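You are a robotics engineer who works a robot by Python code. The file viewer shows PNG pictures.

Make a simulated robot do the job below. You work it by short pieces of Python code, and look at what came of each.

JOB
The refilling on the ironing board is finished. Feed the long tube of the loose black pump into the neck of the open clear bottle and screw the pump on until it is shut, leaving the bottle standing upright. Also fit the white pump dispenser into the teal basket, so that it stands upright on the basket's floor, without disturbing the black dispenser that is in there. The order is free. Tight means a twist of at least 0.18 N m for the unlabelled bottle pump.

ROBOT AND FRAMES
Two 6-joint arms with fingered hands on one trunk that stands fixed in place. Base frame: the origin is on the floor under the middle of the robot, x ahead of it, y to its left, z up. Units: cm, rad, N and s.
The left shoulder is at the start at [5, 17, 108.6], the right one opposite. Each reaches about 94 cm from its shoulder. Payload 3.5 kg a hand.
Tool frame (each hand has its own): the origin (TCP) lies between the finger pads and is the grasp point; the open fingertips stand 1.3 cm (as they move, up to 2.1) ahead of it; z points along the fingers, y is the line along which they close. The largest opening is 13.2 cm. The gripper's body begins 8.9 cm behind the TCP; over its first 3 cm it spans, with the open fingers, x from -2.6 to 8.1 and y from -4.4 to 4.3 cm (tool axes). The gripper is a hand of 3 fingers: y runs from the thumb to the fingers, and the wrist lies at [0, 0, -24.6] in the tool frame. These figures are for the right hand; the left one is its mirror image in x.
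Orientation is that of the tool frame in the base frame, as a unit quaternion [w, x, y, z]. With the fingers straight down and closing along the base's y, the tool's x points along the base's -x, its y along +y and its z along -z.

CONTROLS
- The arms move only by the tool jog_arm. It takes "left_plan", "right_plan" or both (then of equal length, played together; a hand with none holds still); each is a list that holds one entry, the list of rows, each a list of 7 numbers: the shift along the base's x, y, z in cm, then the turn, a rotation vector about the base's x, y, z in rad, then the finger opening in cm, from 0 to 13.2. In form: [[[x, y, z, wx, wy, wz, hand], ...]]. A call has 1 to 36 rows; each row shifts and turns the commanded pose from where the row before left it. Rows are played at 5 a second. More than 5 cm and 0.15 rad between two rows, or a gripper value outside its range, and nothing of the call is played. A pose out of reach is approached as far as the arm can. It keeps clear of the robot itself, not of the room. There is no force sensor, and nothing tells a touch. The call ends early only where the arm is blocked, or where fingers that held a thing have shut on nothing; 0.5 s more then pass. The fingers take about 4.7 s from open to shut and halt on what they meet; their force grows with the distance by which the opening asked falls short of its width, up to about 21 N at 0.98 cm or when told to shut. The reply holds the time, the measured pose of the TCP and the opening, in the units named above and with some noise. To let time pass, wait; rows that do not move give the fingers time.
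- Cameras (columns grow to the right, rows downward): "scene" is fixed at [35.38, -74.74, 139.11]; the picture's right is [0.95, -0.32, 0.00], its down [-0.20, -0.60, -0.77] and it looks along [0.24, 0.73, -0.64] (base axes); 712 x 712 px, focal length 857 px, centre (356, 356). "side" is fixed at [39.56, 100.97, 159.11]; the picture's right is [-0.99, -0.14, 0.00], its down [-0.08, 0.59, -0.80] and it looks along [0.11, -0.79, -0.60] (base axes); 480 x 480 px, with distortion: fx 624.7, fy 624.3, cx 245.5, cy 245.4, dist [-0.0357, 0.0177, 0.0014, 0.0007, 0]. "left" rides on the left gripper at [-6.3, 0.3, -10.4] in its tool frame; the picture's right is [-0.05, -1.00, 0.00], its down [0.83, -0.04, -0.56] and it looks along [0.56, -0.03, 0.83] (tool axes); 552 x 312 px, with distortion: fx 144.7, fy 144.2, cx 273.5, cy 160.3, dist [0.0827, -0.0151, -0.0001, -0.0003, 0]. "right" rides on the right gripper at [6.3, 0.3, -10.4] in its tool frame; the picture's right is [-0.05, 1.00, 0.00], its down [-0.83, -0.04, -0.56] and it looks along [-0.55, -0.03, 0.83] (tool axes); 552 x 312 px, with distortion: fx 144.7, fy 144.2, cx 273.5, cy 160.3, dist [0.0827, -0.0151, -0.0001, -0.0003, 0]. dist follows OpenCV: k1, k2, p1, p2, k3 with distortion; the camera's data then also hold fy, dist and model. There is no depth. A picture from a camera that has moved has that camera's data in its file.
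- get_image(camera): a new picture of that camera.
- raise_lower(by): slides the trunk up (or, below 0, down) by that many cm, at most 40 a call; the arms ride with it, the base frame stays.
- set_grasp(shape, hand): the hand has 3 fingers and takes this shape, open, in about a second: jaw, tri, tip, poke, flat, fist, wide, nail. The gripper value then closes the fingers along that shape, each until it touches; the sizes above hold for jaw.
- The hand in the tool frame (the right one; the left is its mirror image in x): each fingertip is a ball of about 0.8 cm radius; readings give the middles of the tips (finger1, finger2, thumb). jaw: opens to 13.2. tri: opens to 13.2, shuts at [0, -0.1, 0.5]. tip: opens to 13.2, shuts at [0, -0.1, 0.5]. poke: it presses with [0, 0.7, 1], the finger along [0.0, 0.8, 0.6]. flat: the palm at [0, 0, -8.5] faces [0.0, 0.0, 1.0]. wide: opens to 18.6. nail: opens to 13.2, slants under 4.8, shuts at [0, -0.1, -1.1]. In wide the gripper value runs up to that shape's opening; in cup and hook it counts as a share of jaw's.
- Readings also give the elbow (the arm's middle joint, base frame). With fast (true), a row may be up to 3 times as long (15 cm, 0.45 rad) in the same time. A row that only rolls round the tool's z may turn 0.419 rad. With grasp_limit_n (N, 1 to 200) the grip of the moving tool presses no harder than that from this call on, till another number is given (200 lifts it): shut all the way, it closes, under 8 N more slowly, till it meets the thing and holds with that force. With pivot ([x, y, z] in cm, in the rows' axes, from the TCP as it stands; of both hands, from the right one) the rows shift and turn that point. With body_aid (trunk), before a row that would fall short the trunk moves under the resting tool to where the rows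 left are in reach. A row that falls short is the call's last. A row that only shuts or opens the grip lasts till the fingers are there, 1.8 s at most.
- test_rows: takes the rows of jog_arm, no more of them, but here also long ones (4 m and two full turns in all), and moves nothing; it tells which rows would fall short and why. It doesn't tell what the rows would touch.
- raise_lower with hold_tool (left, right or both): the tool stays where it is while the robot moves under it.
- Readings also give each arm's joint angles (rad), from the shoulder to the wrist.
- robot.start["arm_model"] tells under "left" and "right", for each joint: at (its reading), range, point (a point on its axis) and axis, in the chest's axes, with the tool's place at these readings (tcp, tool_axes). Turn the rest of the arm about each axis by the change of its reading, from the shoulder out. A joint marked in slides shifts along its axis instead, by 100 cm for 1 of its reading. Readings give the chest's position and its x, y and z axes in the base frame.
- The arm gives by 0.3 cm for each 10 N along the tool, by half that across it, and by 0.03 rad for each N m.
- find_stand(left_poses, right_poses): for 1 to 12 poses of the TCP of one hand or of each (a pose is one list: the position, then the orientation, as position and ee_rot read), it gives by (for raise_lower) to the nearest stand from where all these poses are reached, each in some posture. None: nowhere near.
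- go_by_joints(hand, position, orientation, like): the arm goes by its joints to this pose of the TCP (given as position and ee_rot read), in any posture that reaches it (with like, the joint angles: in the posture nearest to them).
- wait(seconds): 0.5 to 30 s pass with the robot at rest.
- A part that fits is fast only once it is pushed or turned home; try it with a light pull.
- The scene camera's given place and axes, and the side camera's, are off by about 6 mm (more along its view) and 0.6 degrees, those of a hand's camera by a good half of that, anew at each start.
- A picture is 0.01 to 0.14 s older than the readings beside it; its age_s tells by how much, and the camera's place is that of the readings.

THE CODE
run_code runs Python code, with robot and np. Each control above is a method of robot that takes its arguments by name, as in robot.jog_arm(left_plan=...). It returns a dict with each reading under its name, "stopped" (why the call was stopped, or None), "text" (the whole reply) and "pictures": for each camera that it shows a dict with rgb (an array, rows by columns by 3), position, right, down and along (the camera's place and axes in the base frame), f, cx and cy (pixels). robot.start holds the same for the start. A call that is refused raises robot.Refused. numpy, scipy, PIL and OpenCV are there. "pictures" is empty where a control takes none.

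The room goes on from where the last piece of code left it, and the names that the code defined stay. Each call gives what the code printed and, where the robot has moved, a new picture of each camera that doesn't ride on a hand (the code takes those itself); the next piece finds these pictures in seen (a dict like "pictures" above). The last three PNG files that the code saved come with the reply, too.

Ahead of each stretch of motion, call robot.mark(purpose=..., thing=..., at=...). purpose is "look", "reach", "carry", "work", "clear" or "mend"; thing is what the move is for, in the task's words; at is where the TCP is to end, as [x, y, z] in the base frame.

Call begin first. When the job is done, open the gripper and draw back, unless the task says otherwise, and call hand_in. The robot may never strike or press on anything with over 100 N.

Request:
begin()

```text
The code runs in /workdir/runs/start0.
t: 0.0
left_position: [63.71, 27.26, 96.08]
left_ee_rot: [0.0, 0.0, 1.0, 0.0]
left_gripper_width: 13.19
left_shape: jaw
left_fingertips: [[-1.2, 7.43, 0.55], [1.17, 7.48, 0.48], [-0.02, -7.48, 0.35]]
left_joint angles: [0.175, 1.773, 0.0, 0.187, 0.0, -1.773, 1.396]
left_elbow: [53.72, 25.68, 118.85]
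right_position: [64.56, -18.43, 103.41]
right_ee_rot: [0.0, 0.0, 1.0, 0.0]
right_gripper_width: 13.21
right_shape: jaw
right_fingertips: [[1.24, 7.35, 0.47], [-1.27, 7.39, 0.51], [0.06, -7.46, 0.44]]
right_joint angles: [0.023, 1.89, 0.0, 0.206, 0.0, -1.89, -1.593]
right_elbow: [54.86, -18.23, 125.03]
trunk travel left (down, up): [-57.1, 13.9]
chest position: [0.09, -0.04, 108.51]
chest axes: [[1.0, -0.0002, -0.0011], [0.0002, 1.0, -0.0001], [0.0011, 0.0001, 1.0]]
at 0 s; pictures: scene, side
```

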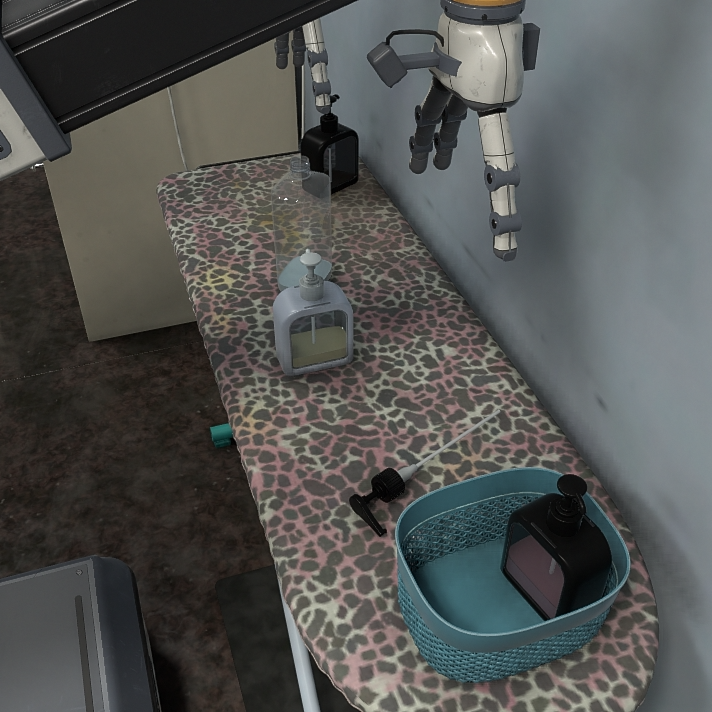

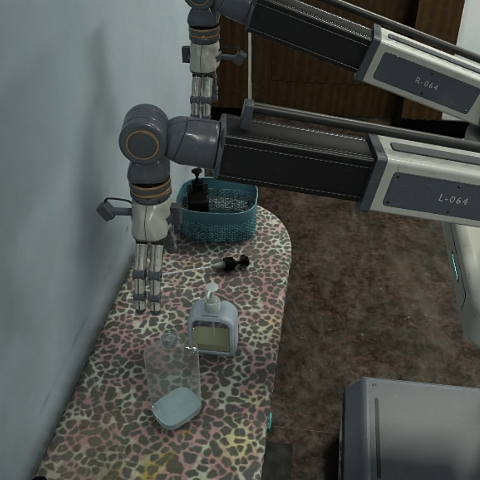

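```python
import json
from PIL import Image
s=robot.start
print(s.keys())
print(s['arm_model'])
print(s['text'])
P={}
for c in ['scene','side','left','right']:
    r=robot.get_image(camera=c)
    p=r['pictures'][c]; P[c]=p
    print(c,{k:v for k,v in p.items() if k!='rgb'})
    Image.fromarray(p['rgb']).save(f'{c}0.png')
def up(img,name,box=None,k=2):
    im=Image.fromarray(img)
    if box: im=im.crop(box)
    im=im.resize((int(im.width*k),int(im.height*k)),Image.LANCZOS); im.save(name)
up(P['left']['rgb'],'a.png');up(P['right']['rgb'],'b.png');up(P['side']['rgb'],'c.png',(90,150,330,450),4)
```

```text
dict_keys(['stopped', 'text', 't', 'left_position', 'left_ee_rot', 'left_gripper_width', 'left_shape', 'left_fingertips', 'left_joint angles', 'left_elbow', 'right_position', 'right_ee_rot', 'right_gripper_width', 'right_shape', 'right_fingertips', 'right_joint angles', 'right_elbow', 'trunk travel left (down, up)', 'chest position', 'chest axes', 'pictures', 'arm_model'])
{'left': {'at': [0.17383, 1.77378, 0.0, 0.18727, 0.0, -1.77325, 1.39714], 'range': [[-1.8675, 1.8675], [0.66323, 2.40855], [0.0, 0.0], [0.0, 0.27925], [-2.86234, 2.86234], [-2.00713, 2.00713], [-3.00197, 3.00197]], 'point': [[4.89, 16.99, -12.92], [4.88, 16.99, 0.08], [33.81, 22.07, 6.16], [53.8, 25.58, 10.36], [53.8, 25.58, 10.36], [63.45, 27.27, 12.39], [63.46, 27.27, 5.89]], 'axis': [[-0.0011, -0.0001, 1.0], [0.1729, -0.9849, 0.0001], [0.0, 0.0, 0.0], [0.9645, 0.1694, 0.2027], [-0.9645, -0.1694, -0.2027], [0.173, -0.9849, 0.0], [-0.0016, -0.0003, 1.0]], 'slides': [False, False, False, True, False, False, False], 'tcp': [63.49, 27.28, -12.24], 'tool_axes': [[-1.0, -0.0001, -0.0016], [-0.0001, 1.0, 0.0003], [0.0016, 0.0003, -1.0]]}, 'right': {'at': [0.02251, 1.88949, 0.0, 0.20525, 0.0, -1.88949, -1.59314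], 'range': [[-1.8675, 1.8675], [0.66323, 2.40855], [0.0, 0.0], [0.0, 0.27925], [-2.86234, 2.86234], [-2.00713, 2.00713], [-3.00197, 3.00197]], 'point': [[4.89, -17.01, -12.92], [4.88, -17.01, 0.08], [33.35, -17.66, 9.51], [54.72, -18.14, 16.59], [54.72, -18.14, 16.59], [64.21, -18.36, 19.73], [64.22, -18.36, 13.23]], 'axis': [[0.0011, 0.0001, -1.0], [-0.0226, -0.9997, -0.0001], [0.0, 0.0, 0.0], [0.9491, -0.0215, 0.3144], [0.9491, -0.0215, 0.3144], [-0.0226, -0.9997, -0.0001], [0.0011, 0.0001, -1.0]], 'slides': [False, False, False, True, False, False, False], 'tcp': [64.24, -18.35, -4.9], 'tool_axes': [[-1.0, 0.0002, -0.0011], [0.0002, 1.0, 0.0001], [0.0011, 0.0001, -1.0]]}}
t: 0.0
left_position: [63.71, 27.26, 96.08]
left_ee_rot: [0.0, 0.0, 1.0, 0.0]
left_gripper_width: 13.19
left_shape: jaw
left_fingertips: [[-1.2, 7.43, 0.55], [1.17, 7.48, 0.48], [-0.02, -7.48, 0.35]]
left_joint angles: [0.175, 1.773, 0.0, 0.187, 0.0, -1.773, 1.396]
left_elbow: [53.72, 25.68, 118.85]
right_position: [64.56, -18.43, 103.41]
right_ee_rot: [0.0, 0.0, 1.0, 0.0]
right_gripper_width: 13.21
right_shape: jaw
right_fingertips: [[1.24, 7.35, 0.47], [-1.27, 7.39, 0.51], [0.06, -7.46, 0.44]]
right_joint angles: [0.023, 1.89, 0.0, 0.206, 0.0, -1.89, -1.593]
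right_elbow: [54.86, -18.23, 125.03]
trunk travel left (down, up): [-57.1, 13.9]
chest position: [0.09, -0.04, 108.51]
chest axes: [[1.0, -0.0002, -0.0011], [0.0002, 1.0, -0.0001], [0.0011, 0.0001, 1.0]]
scene {'position': array([ 35.38, -74.74, 139.11]), 'right': array([ 0.9485, -0.3168,  0.    ]), 'down': array([-0.2021, -0.605 , -0.7702]), 'along': array([ 0.244 ,  0.7305, -0.6378]), 'f': 857.4, 'cx': 356.0, 'cy': 356.0, 'age_s': 0.07}
side {'position': array([ 39.56, 100.97, 159.11]), 'right': array([-0.9902, -0.1395,  0.    ]), 'down': array([-0.0833,  0.5912, -0.8022]), 'along': array([ 0.1119, -0.7944, -0.597 ]), 'f': 624.7, 'cx': 245.5, 'cy': 245.4, 'fy': 624.3, 'dist': array([-0.0357,  0.0177,  0.0014,  0.0007,  0.    ]), 'model': 'radial', 'age_s': 0.069}
left {'position': array([ 70.2 ,  27.57, 106.42]), 'right': array([ 5.200e-02, -9.987e-01, -2.000e-04]), 'down': array([-0.8291, -0.0433,  0.5573]), 'along': array([-0.5566, -0.0289, -0.8304]), 'f': 144.7, 'cx': 273.5, 'cy': 160.3, 'fy': 144.2, 'dist': array([ 0.0827, -0.0151, -0.0001, -0.0003,  0.    ]), 'model': 'radial', 'age_s': 0.035}
right {'position': array([ 58.22, -18.1 , 113.88]), 'right': array([5.280e-02, 9.986e-01, 4.000e-04]), 'down': array([ 0.8307, -0.0441,  0.5549]), 'along': array([ 0.5541, -0.029 , -0.8319]), 'f': 144.7, 'cx': 273.5, 'cy': 160.3, 'fy': 144.2, 'dist': array([ 0.0827, -0.0151, -0.0001, -0.0003,  0.    ]), 'model': 'radial', 'age_s': 0.029}
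at 0 s; pictures: a.png, b.png, c.png
```

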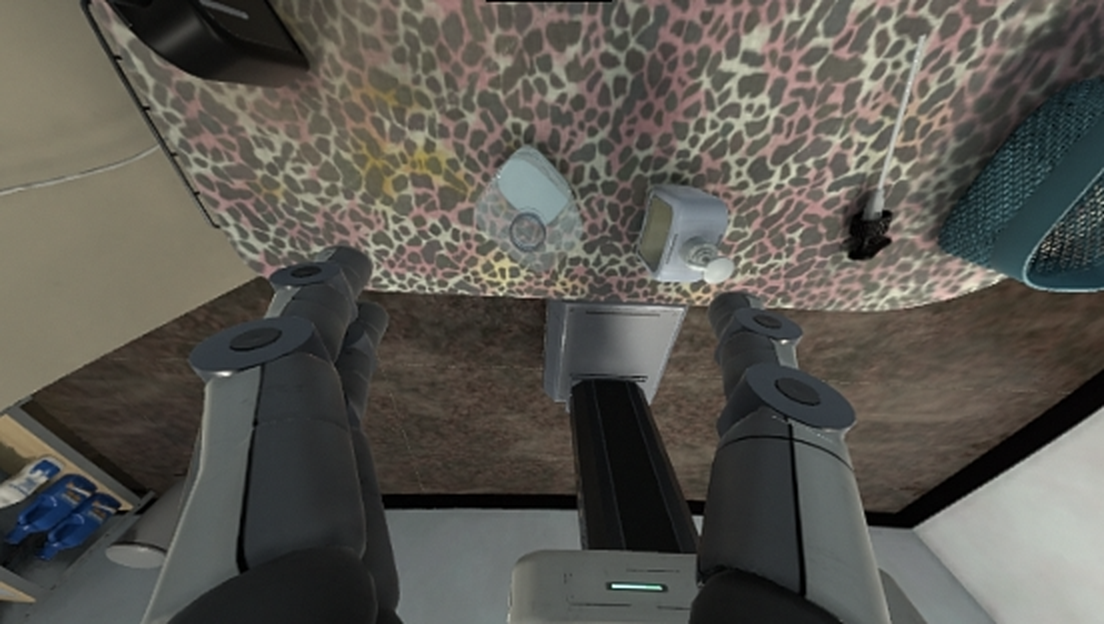

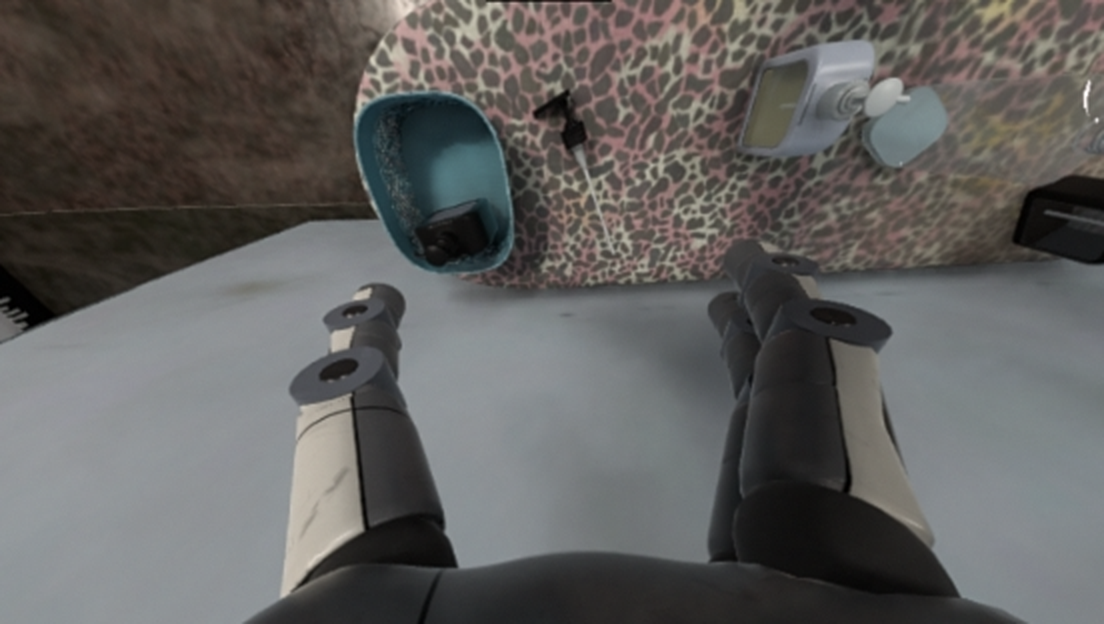

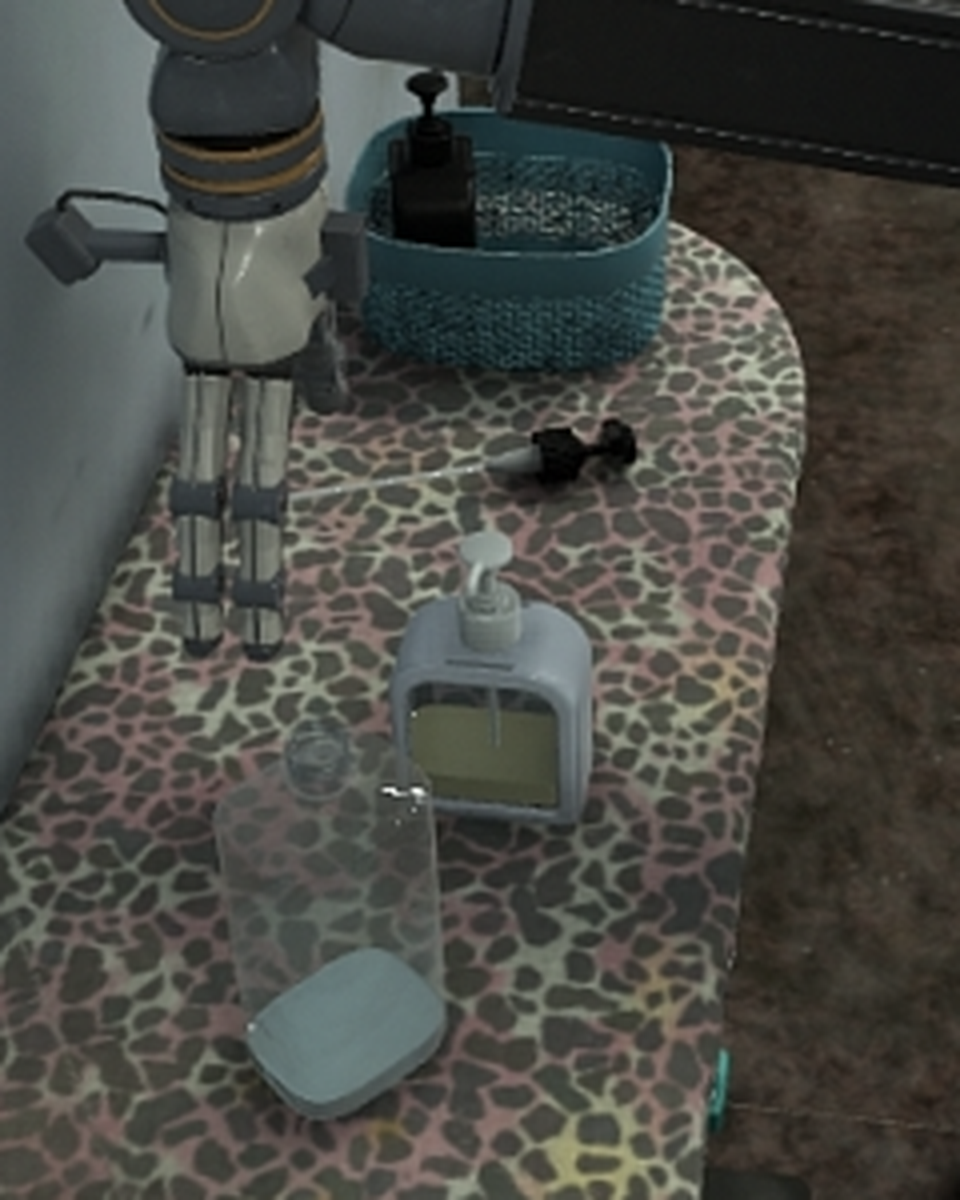

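```python
import cv2
from PIL import ImageDraw
from scipy.spatial.transform import Rotation as Rot
def grab(c,n=1):
    ims=[]
    for i in range(n):
        p=robot.get_image(camera=c)['pictures'][c]; ims.append(p['rgb'].astype(float))
    p=dict(p); p['rgb']=np.clip(np.mean(ims,0),0,255).astype(np.uint8); return p
def KD(p):
    K=np.array([[p['f'],0,p['cx']],[0,p.get('fy',p['f']),p['cy']],[0,0,1.]])
    return K,np.array(p.get('dist',np.zeros(5)),float)
def ray(p,uv):
    K,D=KD(p)
    xy=cv2.undistortPointsIter(np.array([[uv]],float),K,D,None,None,(3,100,1e-9))[0,0]
    d=xy[0]*p['right']+xy[1]*p['down']+p['along']
    return np.array(p['position'],float),d/np.linalg.norm(d)
def proj(p,X):
    X=np.atleast_2d(np.array(X,float))-p['position']
    c=np.stack([X@p['right'],X@p['down'],X@p['along']],1)
    K,D=KD(p)
    uv,_=cv2.projectPoints(c,np.zeros(3),np.zeros(3),K,D)
    return uv[:,0]
def tri(*obs):
    A=np.zeros((3,3));b=np.zeros(3)
    for p,uv in obs:
        o,d=ray(p,uv);M=np.eye(3)-np.outer(d,d);A+=M;b+=M@o
    X=np.linalg.solve(A,b)
    return X.round(2),[ (proj(p,X)[0]-uv).round(1) for p,uv in obs]
def onz(p,uv,z):
    o,d=ray(p,uv);return o+d*(z-o[2])/d[2]
def zoom(p,box,k,name,step=10,pts=None,gam=1.0):
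    a=p['rgb']
    if gam!=1: a=(255*(a/255.)**gam).astype(np.uint8)
    im=Image.fromarray(a).crop(box); im=im.resize((im.width*k,im.height*k),Image.BICUBIC)
    d=ImageDraw.Draw(im)
    for x in range((box[0]//step+1)*step,box[2],step):
        X=(x-box[0]+.5)*k; d.line([(X,0),(X,8)],fill='yellow'); d.text((X+2,8),str(x),fill='yellow')
    for y in range((box[1]//step+1)*step,box[3],step):
        Y=(y-box[1]+.5)*k; d.line([(0,Y),(8,Y)],fill='yellow'); d.text((10,Y-5),str(y),fill='yellow')
    if pts is not None:
        for u,v in proj(p,pts):
            X=(u-box[0]+.5)*k;Y=(v-box[1]+.5)*k; d.ellipse([X-1.5,Y-1.5,X+1.5,Y+1.5],fill='red')
    im.save(name)
for c in P: P[c]=grab(c,6)
P0=dict(P)
zoom(P['scene'],(255,140,375,290),8,'a.png')
zoom(P['scene'],(255,235,375,385),8,'b.png')
zoom(P['scene'],(335,390,515,550),6,'c.png',gam=.7)
```

```text
at 0 s; pictures: a.png, b.png, c.png
```

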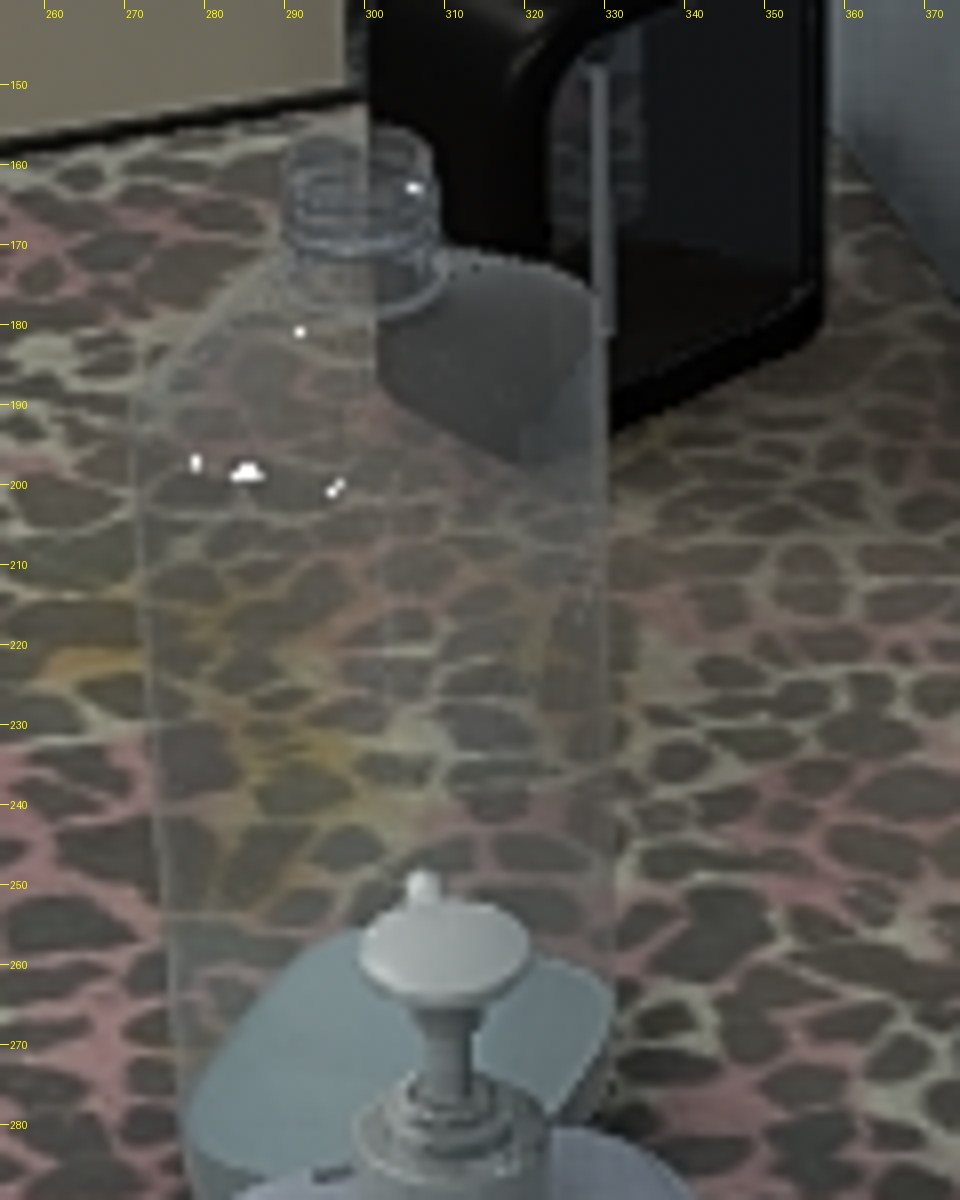

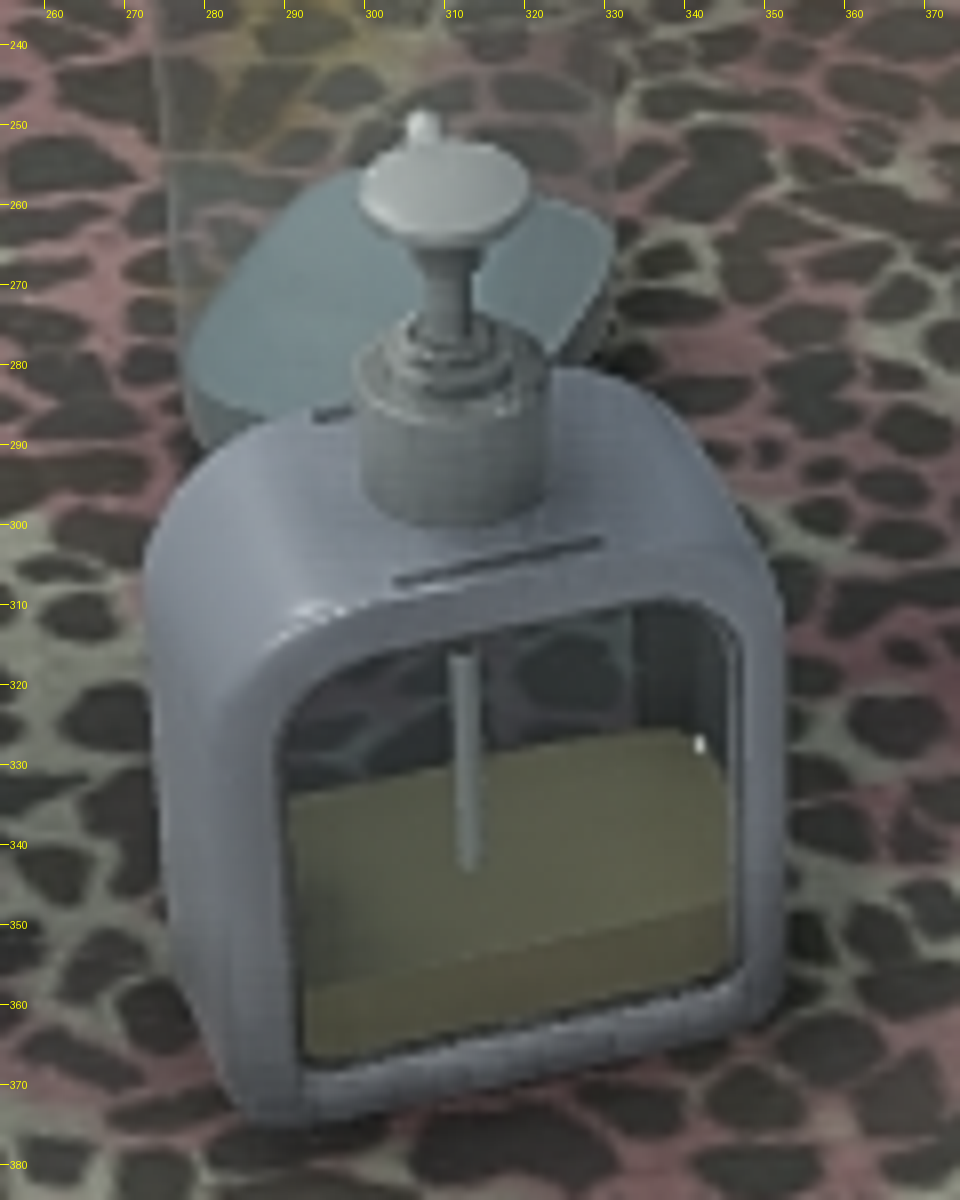

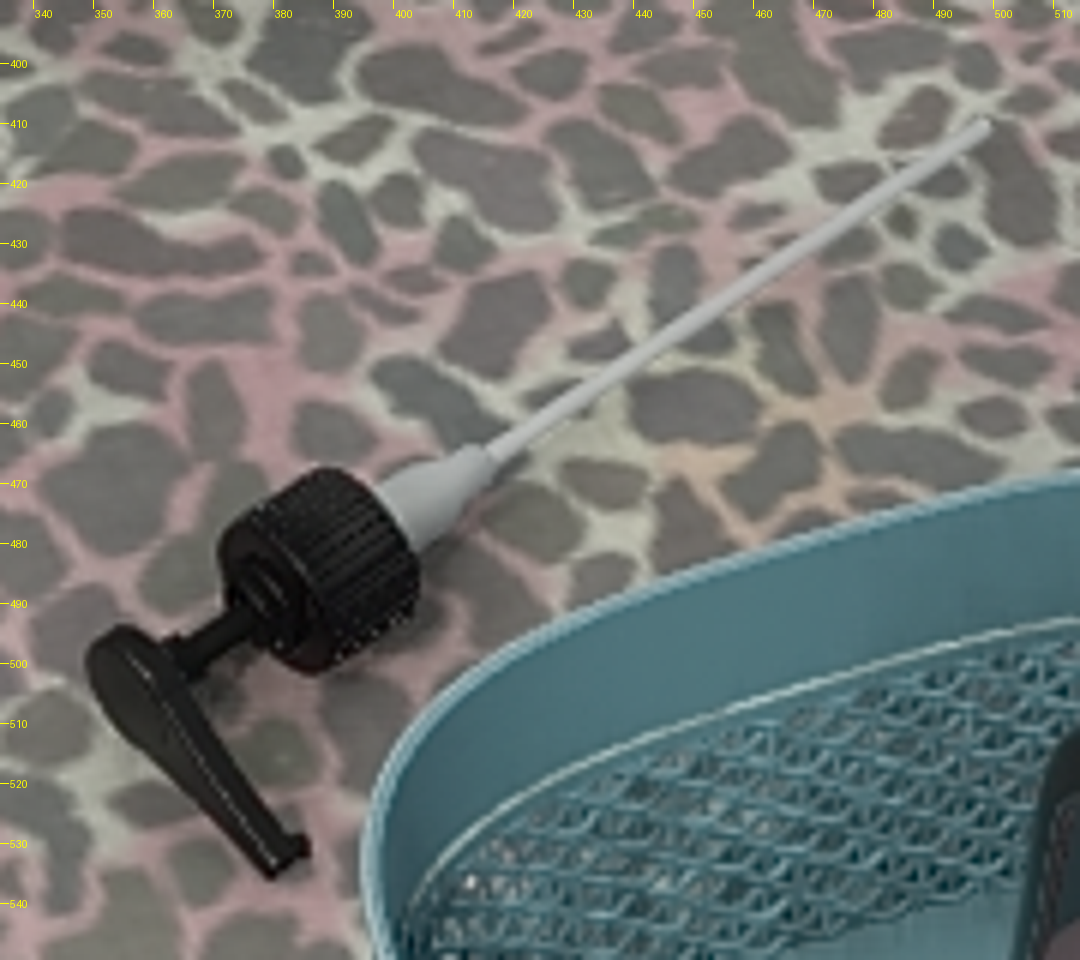

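```python
zoom(P['side'],(135,240,265,440),6,'a.png')
zoom(P['left'],(225,5,465,155),5,'b.png')
zoom(P['right'],(165,10,485,150),4,'c.png')
```

```text
at 0 s; pictures: a.png, b.png, c.png
```

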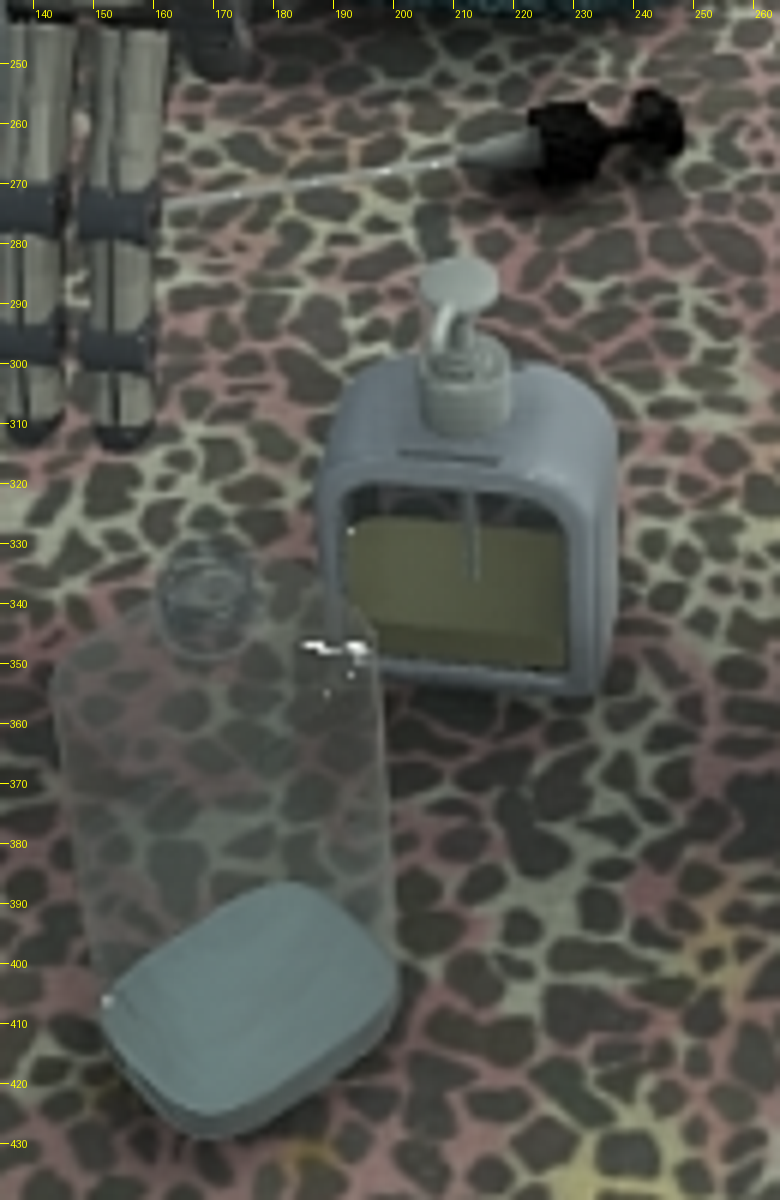

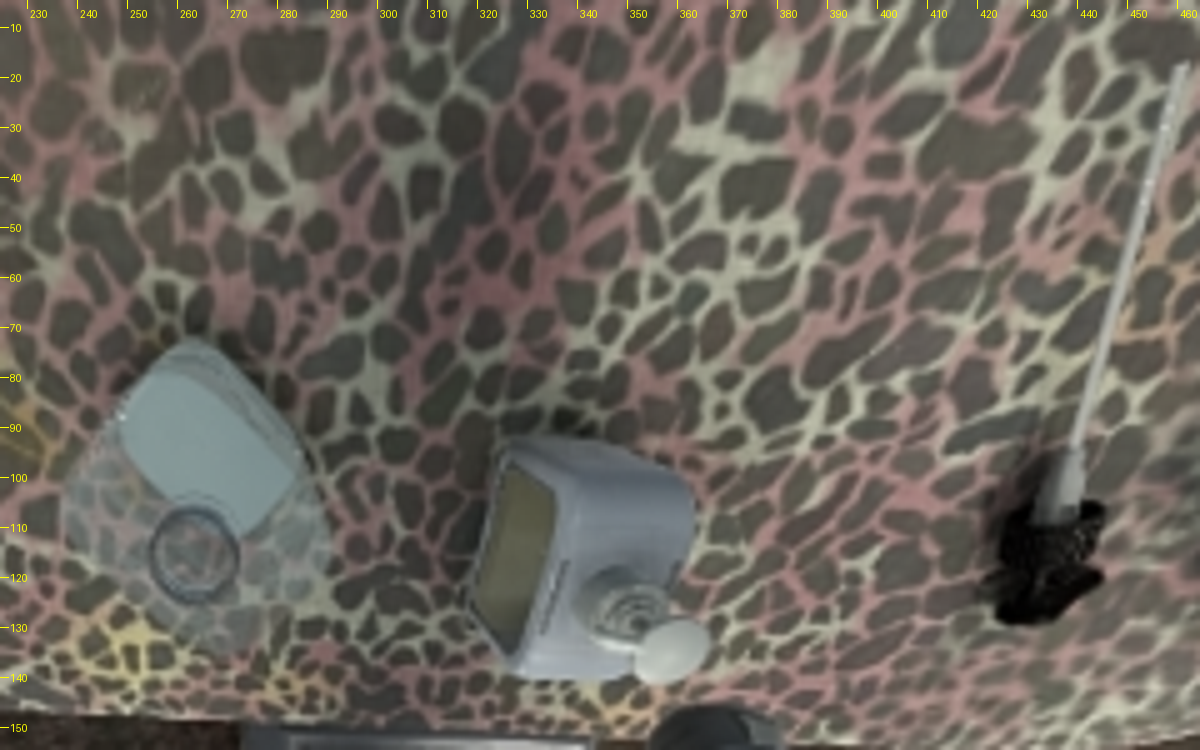

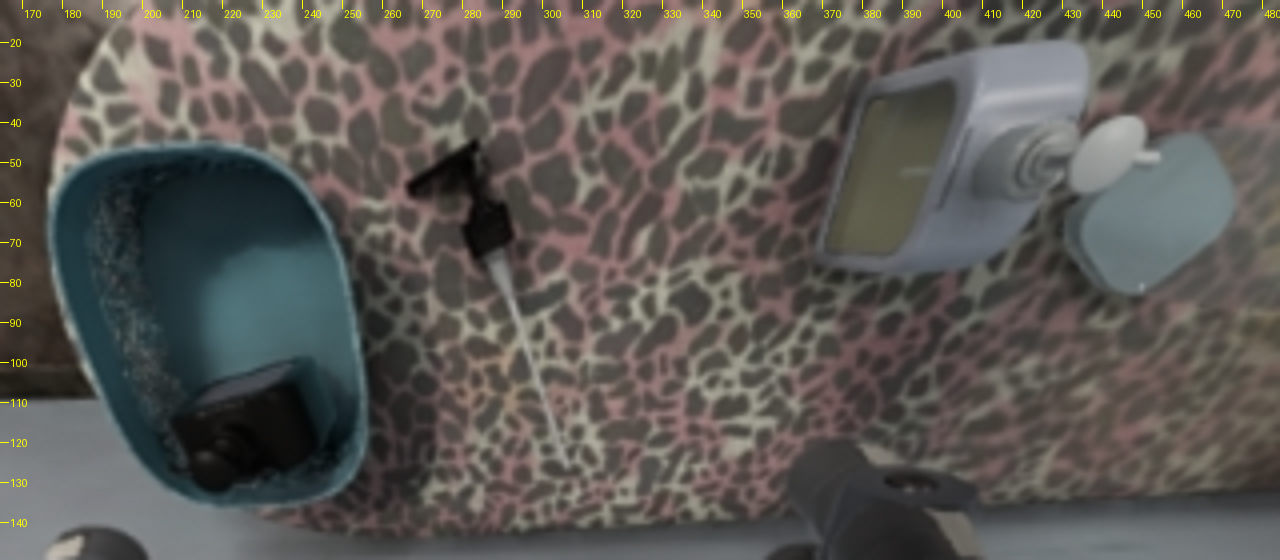

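```python
S,D_,L,R=P['scene'],P['side'],P['left'],P['right']
pts={
'wtop':[(S,(310,257.5)),(D_,(211,286.5)),(L,(358.7,134.5)),(R,(441.5,48))],
'neck':[(S,(299,160.5)),(D_,(168.3,335)),(L,(263.3,116.5))],
'tubetip':[(S,(499,410)),(L,(460.8,17.5)),(R,(307,126))],
'tubebase':[(S,(415.5,466)),(D_,(211,266)),(L,(439.5,95)),(R,(291,81.5))],
'collar':[(S,(387.5,484.5)),(D_,(229,263)),(L,(434,112)),(R,(286,66.5))],
'nozzle':[(S,(380,535)),(R,(266.5,56.5))],
'head':[(S,(355,504)),(D_,(247.5,261)),(R,(280,47))],
'liq':[(S,(304,271)),(D_,(176,405.5)),(L,(266,95.5)),(R,(453.5,62.5))],
}
for k,v in pts.items(): print(k,*tri(*v))
```

```text
wtop [58.86 11.06 80.78] [array([6.1, 3.3]), array([0.4, 0.8]), array([-1.1,  3.8]), array([2.7, 0.6])]
neck [62.69 28.97 84.9 ] [array([6.1, 1.2]), array([0.1, 0.5]), array([-1.6,  5.4])]
tubetip [76.93 -7.32 66.32] [array([3.3, 1.7]), array([-3. ,  4.9]), array([1. , 1.1])]
tubebase [ 63.69 -12.96  66.39] [array([3.9, 2.4]), array([0.9, 0.5]), array([-1.1,  3.2]), array([1.4, 2.1])]
collar [ 59.79 -14.5   66.4 ] [array([4.7, 1.6]), array([0.1, 0.9]), array([-0.3,  2.7]), array([1. , 0.8])]
nozzle [ 56.87 -19.76  65.17] [array([3.4, 0.1]), array([ 0.4, -1.7])]
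head [ 55.36 -16.06  66.61] [array([4.2, 0.7]), array([ 0.8, -0.2]), array([ 1. , -1.3])]
liq [62.5  28.86 66.4 ] [array([4.7, 4. ]), array([1.1, 1.3]), array([0.9, 2.4]), array([4.5, 0.7])]
at 0 s; pictures: none, as the robot has not moved
```

```python
def grab(c,n=6):
    ims=[];ps=[];rs=[]
    for i in range(n):
        r=robot.get_image(camera=c);p=r['pictures'][c]; ims.append(p['rgb'].astype(float));ps.append(p);rs.append(r)
    p=dict(p); p['rgb']=np.clip(np.mean(ims,0),0,255).round().astype(np.uint8)
    for k in ['position','right','down','along']: p[k]=np.mean([q[k] for q in ps],0)
    p['sd']=np.std([q['position'] for q in ps],0); p['cam']=c; p['r']=rs[-1]
    return p
for c in P: P[c]=grab(c,10); print(c,P[c]['position'],P[c]['sd'],P[c]['along'])
print({k:v for k,v in P['left']['r'].items() if k not in('pictures',)})
P0=dict(P)
def rect(p,z,x0=45,x1=90,y0=-45,y1=70,res=0.1):
    xs=np.arange(x0,x1,res);ys=np.arange(y0,y1,res)
    X,Y=np.meshgrid(xs,ys,indexing='ij')
    W=np.stack([X.ravel(),Y.ravel(),np.full(X.size,z)],1)
    uv=proj(p,W).reshape(X.shape+(2,)).astype(np.float32)
    c=W-p['position']; rr=np.hypot(c@p['right'],c@p['down'])/np.maximum(c@p['along'],1e-6)
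    uv[rr.reshape(X.shape)>2.0]=-10
    return cv2.remap(p['rgb'],uv[...,0],uv[...,1],cv2.INTER_CUBIC)
Image.fromarray(np.vstack([rect(P[c],65) for c in ['scene','side']])).save('a.png')
Image.fromarray(np.vstack([rect(P[c],65) for c in ['left','right']])).save('b.png')
```

```text
scene [ 35.38 -74.74 139.11] [0.00000000e+00 0.00000000e+00 2.84217094e-14] [ 0.244   0.7305 -0.6378]
side [ 39.56 100.97 159.11] [0.00000000e+00 1.42108547e-14 2.84217094e-14] [ 0.1119 -0.7944 -0.597 ]
left [ 70.2   27.57 106.42] [1.42108547e-14 0.00000000e+00 1.42108547e-14] [-0.5566 -0.0289 -0.8304]
right [ 58.22 -18.1  113.88] [1.42108547e-14 3.55271368e-15 2.84217094e-14] [ 0.5541 -0.029  -0.8319]
{'stopped': None, 'text': 'taken', 'taken': ''}
at 0 s; pictures: a.png, b.png
```

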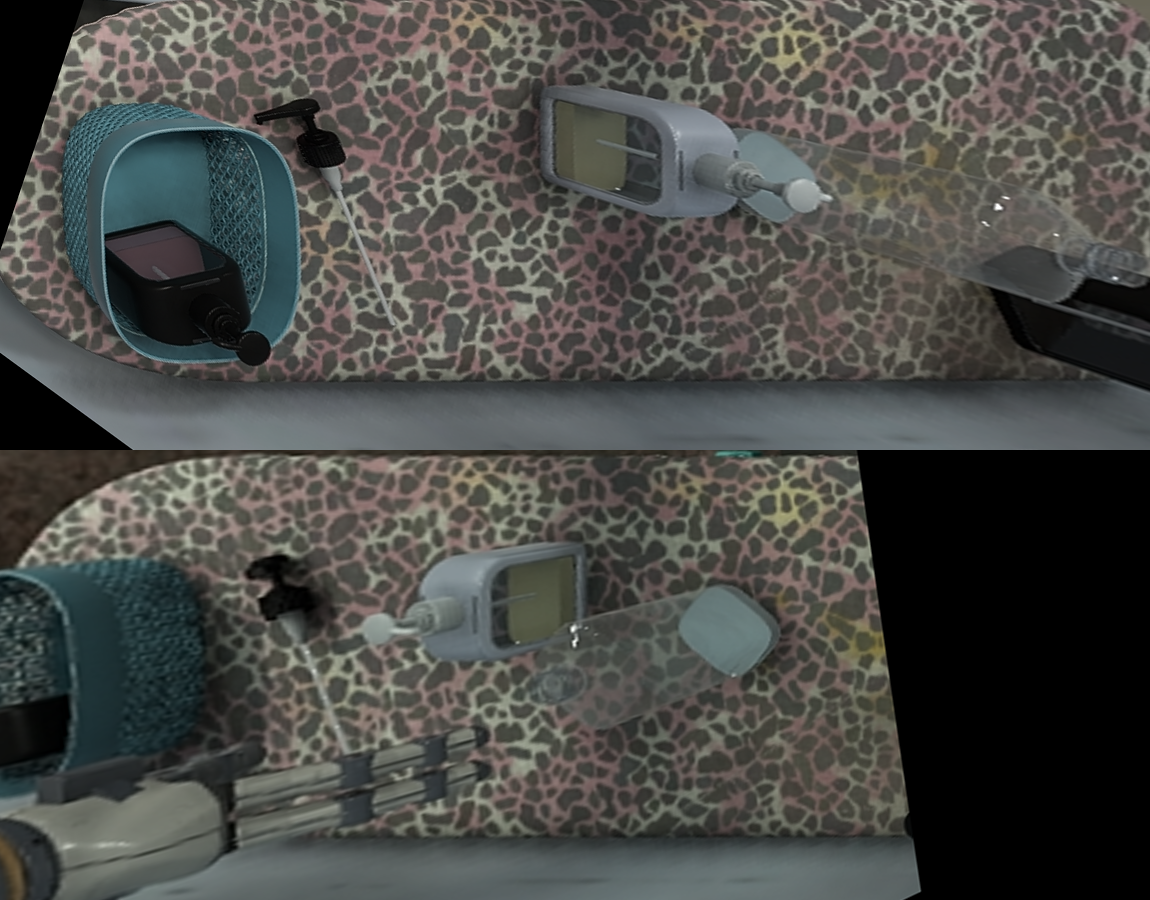

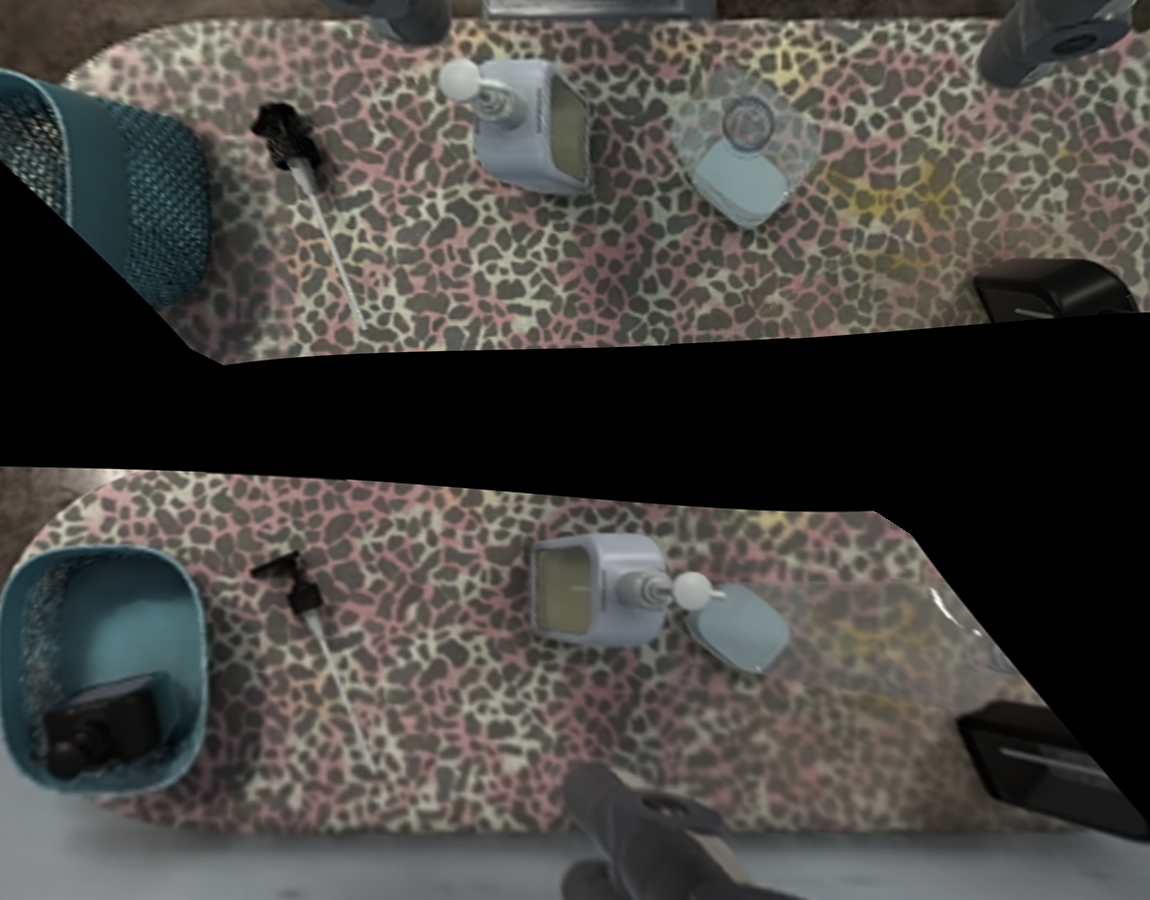

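```python
def gray(a):
    g=cv2.cvtColor(a,cv2.COLOR_RGB2GRAY).astype(np.float32)
    return cv2.GaussianBlur(g,(0,0),1.2)-cv2.GaussianBlur(g,(0,0),10)
def match(pa,pb,z=65,h=20,sr=35,thr=0.75,stepm=25):
    ra,rb=rect(pa,z),rect(pb,z)
    A,B=gray(ra),gray(rb);out=[]
    Bp=cv2.copyMakeBorder(B,sr,sr,sr,sr,cv2.BORDER_CONSTANT,value=0)
    for i in range(h+15,370-h,stepm):
        for j in range(h+5,A.shape[1]-h-5,stepm):
            t=A[i-h:i+h+1,j-h:j+h+1]
            if t.std()<4 or (ra[i-h:i+h+1,j-h:j+h+1].sum(2)<30).any(): continue
            m=cv2.matchTemplate(Bp[i-h:i+h+1+2*sr,j-h:j+h+1+2*sr],t,cv2.TM_CCOEFF_NORMED)
            a,b=np.unravel_index(m.argmax(),m.shape)
            if m[a,b]<thr or a in(0,2*sr) or b in (0,2*sr): continue
            da=.5*(m[a-1,b]-m[a+1,b])/(m[a-1,b]-2*m[a,b]+m[a+1,b]);db=.5*(m[a,b-1]-m[a,b+1])/(m[a,b-1]-2*m[a,b]+m[a,b+1])
            Xa=np.array([45+i*.1,-45+j*.1,z]);Xb=Xa+np.array([a+da-sr,b+db-sr,0])*.1
            out.append((proj(pa,Xa)[0],proj(pb,Xb)[0],Xa,Xb))
    return out
import itertools
M={}
for a,b in itertools.combinations(P0,2):
    M[a,b]=match(P0[a],P0[b]); d=np.array([m[3]-m[2] for m in M[a,b]]); print(a,b,len(d),np.median(d,0))
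def tips(r,h):
    q=r[h+'_ee_rot'];Rm=Rot.from_quat(list(q[1:])+[q[0]])
    return np.array(r[h+'_position'])+Rm.apply(np.array(r[h+'_fingertips']))
T=np.vstack([tips(s,'left'),tips(s,'right')])
print(proj(P0['scene'],T),proj(P0['side'],T),proj(P0['left'],T[:3]),proj(P0['right'],T[3:]))
zoom(P0['scene'],(260,30,540,280),4,'a.png',pts=T,step=20)
zoom(P0['side'],(120,80,240,330),5,'b.png',pts=T)
zoom(P0['right'],(150,100,420,200),4,'c.png',pts=T[3:])
```

```text
scene side 220 [ 0.64098615 -0.1524829   0.        ]
scene left 281 [ 1.48091733 -0.17522817  0.        ]
scene right 266 [ 0.42931801 -0.98357701  0.        ]
side left 212 [0.78876834 0.13705732 0.        ]
side right 174 [-0.20305443 -0.78723661  0.        ]
left right 241 [-0.9418466  -0.94427995  0.        ]
[[306.33240148  68.00120563]
 [289.10419728  69.48459562]
 [330.73304042 111.90796811]
 [427.08803508 173.01773149]
 [452.82144392 169.03125052]
 [514.15260274 256.97264799]] [[139.66297792 310.20207021]
 [154.91840175 311.60013443]
 [170.57773359 250.34571689]
 [206.19590968 130.15890196]
 [193.91260298 129.66709593]
 [213.71837222  99.9235144 ]] [[179.84370606 135.12721233]
 [187.42355082 160.41386013]
 [360.5269045  157.31318231]] [[366.11795894 133.09283248]
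 [357.48150412 159.36789154]
 [186.85987117 154.57670661]]
at 0 s; pictures: a.png, b.png, c.png
```

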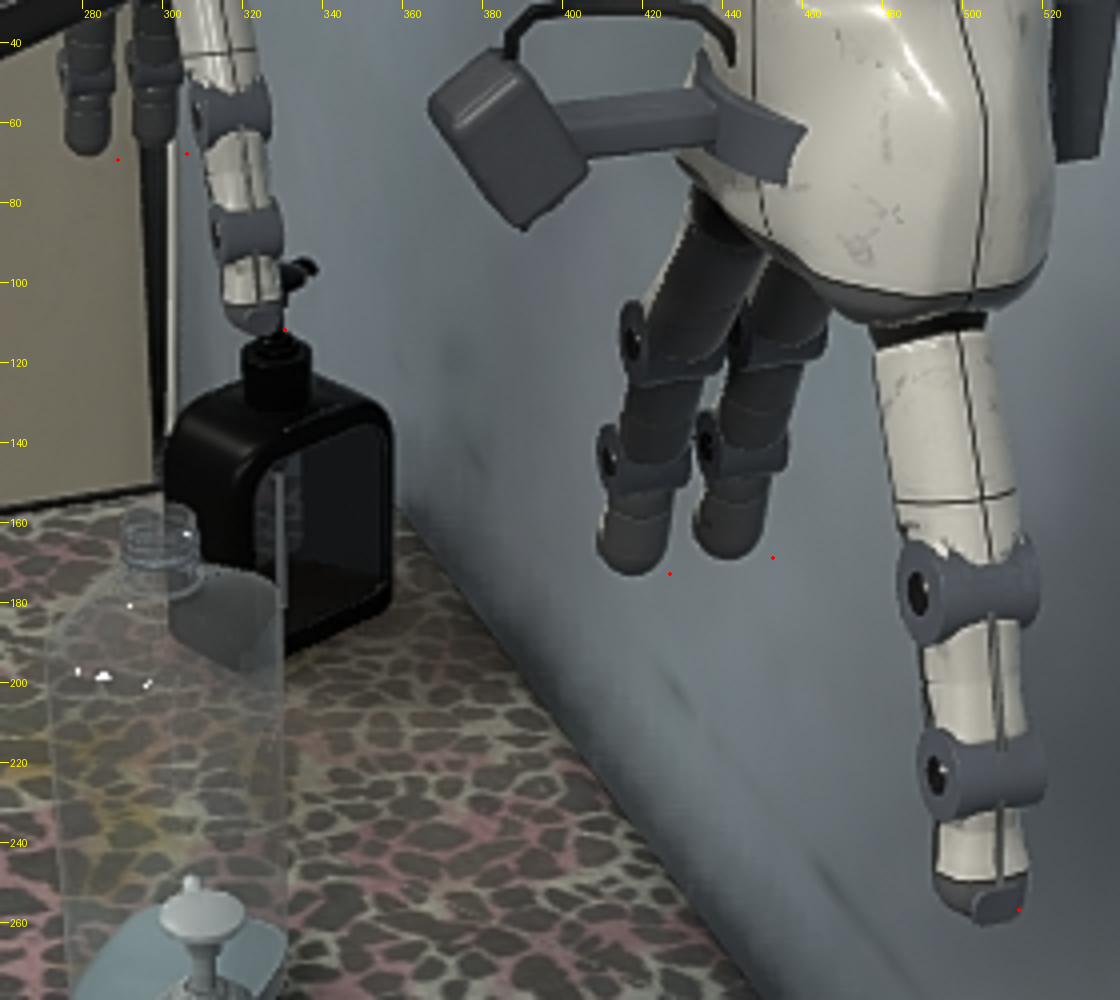

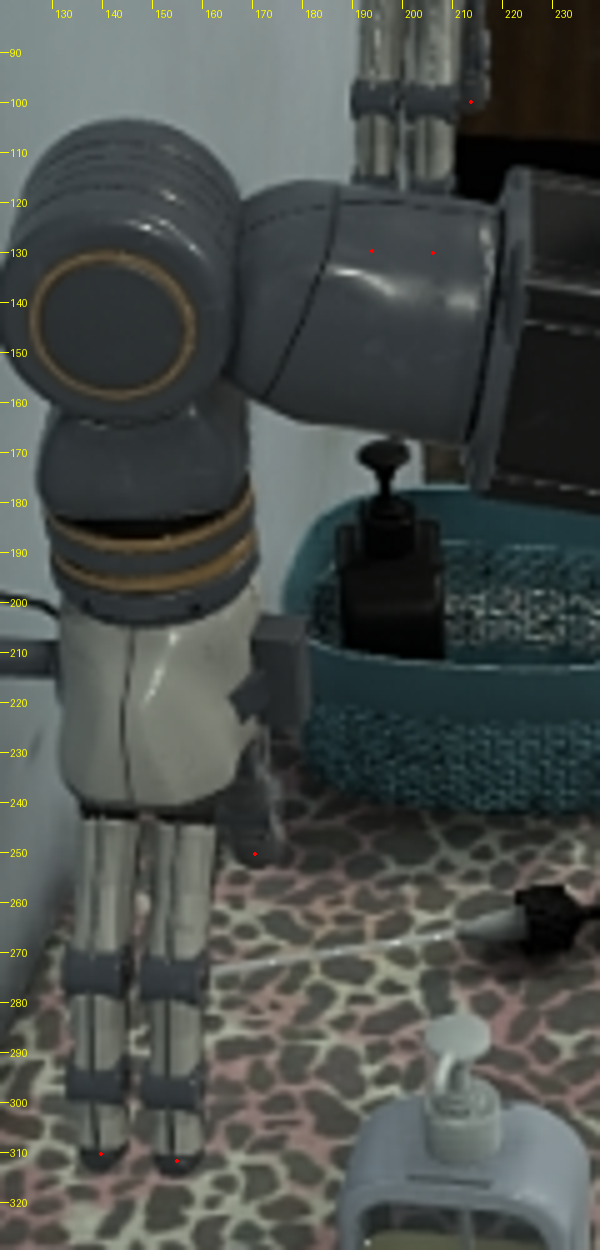

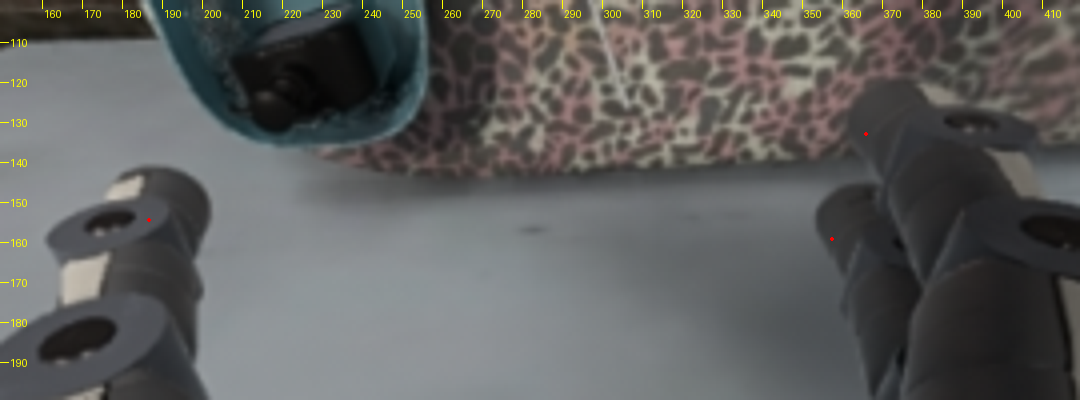

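```python
from scipy.optimize import least_squares
def corr(p,c):
    q=dict(p);A=np.stack([p['right'],p['down'],p['along']],1)
    u,_,vt=np.linalg.svd(A);A=u@vt
    B=A@Rot.from_rotvec(c[3:]).as_matrix()
    q['position']=p['position']+A@c[:3];q['right'],q['down'],q['along']=B.T
    return q
def norm_uv(p,uv):
    K,D=KD(p);return cv2.undistortPointsIter(np.array(uv,float).reshape(-1,1,2),K,D,None,None,(3,100,1e-9))[:,0]
def plane_n(p,xy,z):
    d=xy[:,:1]*p['right']+xy[:,1:]*p['down']+p['along']
    return p['position']+d*((z-p['position'][2])/d[:,2:])
names=list(P0)
MN={k:(norm_uv(P0[k[0]],[m[0] for m in v]),norm_uv(P0[k[1]],[m[1] for m in v])) for k,v in M.items()}
ref=[('scene',T,[(297.7,60.7),(281.2,62.7),(322.3,106),(417.5,164.7),(441.3,161),(504.5,249)],2.5),
('side',T[[0,1,2,5]],[(140,309.5),(155.3,310.3),(170.5,248.5),(213.5,98.5)],1.5)]
sig={'scene':[.5,.5,.9,.009,.009,.009],'side':[.5,.5,.9,.009,.009,.009],'left':[.3,.3,.4,.006,.006,.006],'right':[.3,.3,.4,.006,.006,.006]}
keys=['wtop','tubetip','tubebase']
def res(x):
    C={n:corr(P0[n],x[6*i:6*i+6]) for i,n in enumerate(names)};z=x[24];r=[]
    for (a,b),(ua,ub) in MN.items():
        r.append(((plane_n(C[a],ua,z)-plane_n(C[b],ub,z))[:,:2]/0.15).ravel())
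    for n,X,uv,sg in ref: r.append(((proj(C[n],X)-uv)/sg).ravel())
    for i,n in enumerate(names): r.append(x[6*i:6*i+6]/sig[n])
    return np.concatenate(r)
x0=np.zeros(25);x0[24]=65
sol=least_squares(res,x0,loss='soft_l1',x_scale=np.r_[np.concatenate([sig[n] for n in names]),1])
print(sol.x[:24].reshape(4,6).round(4),sol.x[24]); rr=res(sol.x); print(np.median(abs(rr))*.15, rr[-44:].round(1))
print(np.sqrt(np.diag(np.linalg.inv(sol.jac.T@sol.jac))).round(3))
CC={n:sol.x[6*i:6*i+6] for i,n in enumerate(names)};ZT=sol.x[24]
C0={n:corr(P0[n],CC[n]) for n in names}
mp={id(S):'scene',id(D_):'side',id(L):'left',id(R):'right'}
for k,v in pts.items(): print(k,*tri(*[(C0[mp[id(p)]],uv) for p,uv in v]))
```

```text
[[ 3.68650e+00 -8.34830e+00  3.93000e+01 -4.60000e-03 -8.10000e-03
  -4.00000e-03]
 [-6.24920e+00 -8.95900e-01  4.57358e+01 -0.00000e+00 -9.90000e-03
  -4.50000e-03]
 [ 7.12690e+00 -2.75950e+00  5.29830e+00 -4.50000e-03  1.02000e-02
  -9.50000e-03]
 [ 1.08633e+01 -9.76200e-01  9.47720e+00 -2.00000e-03  8.50000e-03
  -9.50000e-03]] 75.03527489657556
0.014849566901254718 [-20.3 -20.9 -24.4 -21.  -19.3 -14.6   3.    1.4  14.6  -0.4  52.9  51.3
  -9.4  49.    0.2  50.9   9.5   9.9  22.7 -43.2   7.4 -16.7  43.7  -0.5
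  -0.9  -0.4 -12.5  -1.8  50.8  -0.   -1.1  -0.5  23.8  -9.2  13.2  -0.7
   1.7  -1.6  36.2  -3.3  23.7  -0.3   1.4  -1.6]
[6.730e-01 1.446e+00 6.506e+00 1.000e-03 5.000e-03 4.000e-03 1.211e+00
 9.290e-01 7.791e+00 1.000e-03 5.000e-03 4.000e-03 1.627e+00 4.900e-01
 8.230e-01 2.000e-03 4.000e-03 5.000e-03 1.931e+00 4.450e-01 1.559e+00
 2.000e-03 4.000e-03 5.000e-03 1.987e+00]
wtop [63.45 10.32 84.93] [array([-0.1,  0.1]), array([-0.1, -0.2]), array([-0.6,  0.7]), array([-0.9,  1. ])]
neck [65.67 21.09 87.26] [array([0.6, 0.6]), array([-0.1, -0.4]), array([-0.7,  0.6])]
tubetip [74.62 -0.9  76.06] [array([-1.2, -0.1]), array([-0.2, -0.1]), array([-0.3,  0.4])]
tubebase [66.55 -4.39 76.07] [array([-1.6,  1.3]), array([ 0.7, -0.3]), array([-0.1,  0.2]), array([0.4, 1.6])]
collar [64.18 -5.35 76.08] [array([-1. ,  0.5]), array([-0.1,  0.1]), array([0.5, 0. ]), array([0.1, 0.4])]
nozzle [62.65 -8.54 75.13] [array([0.6, 0. ]), array([ 0.1, -0.3])]
head [61.61 -6.3  76.06] [array([0.1, 0.5]), array([-0.2, -0.2]), array([ 0.2, -0.2])]
liq [65.53 21.14 76.16] [array([-0.6,  1.2]), array([0.9, 0.1]), array([ 0.5, -0.6]), array([1.3, 0.6])]
at 0 s; pictures: none, as the robot has not moved
```

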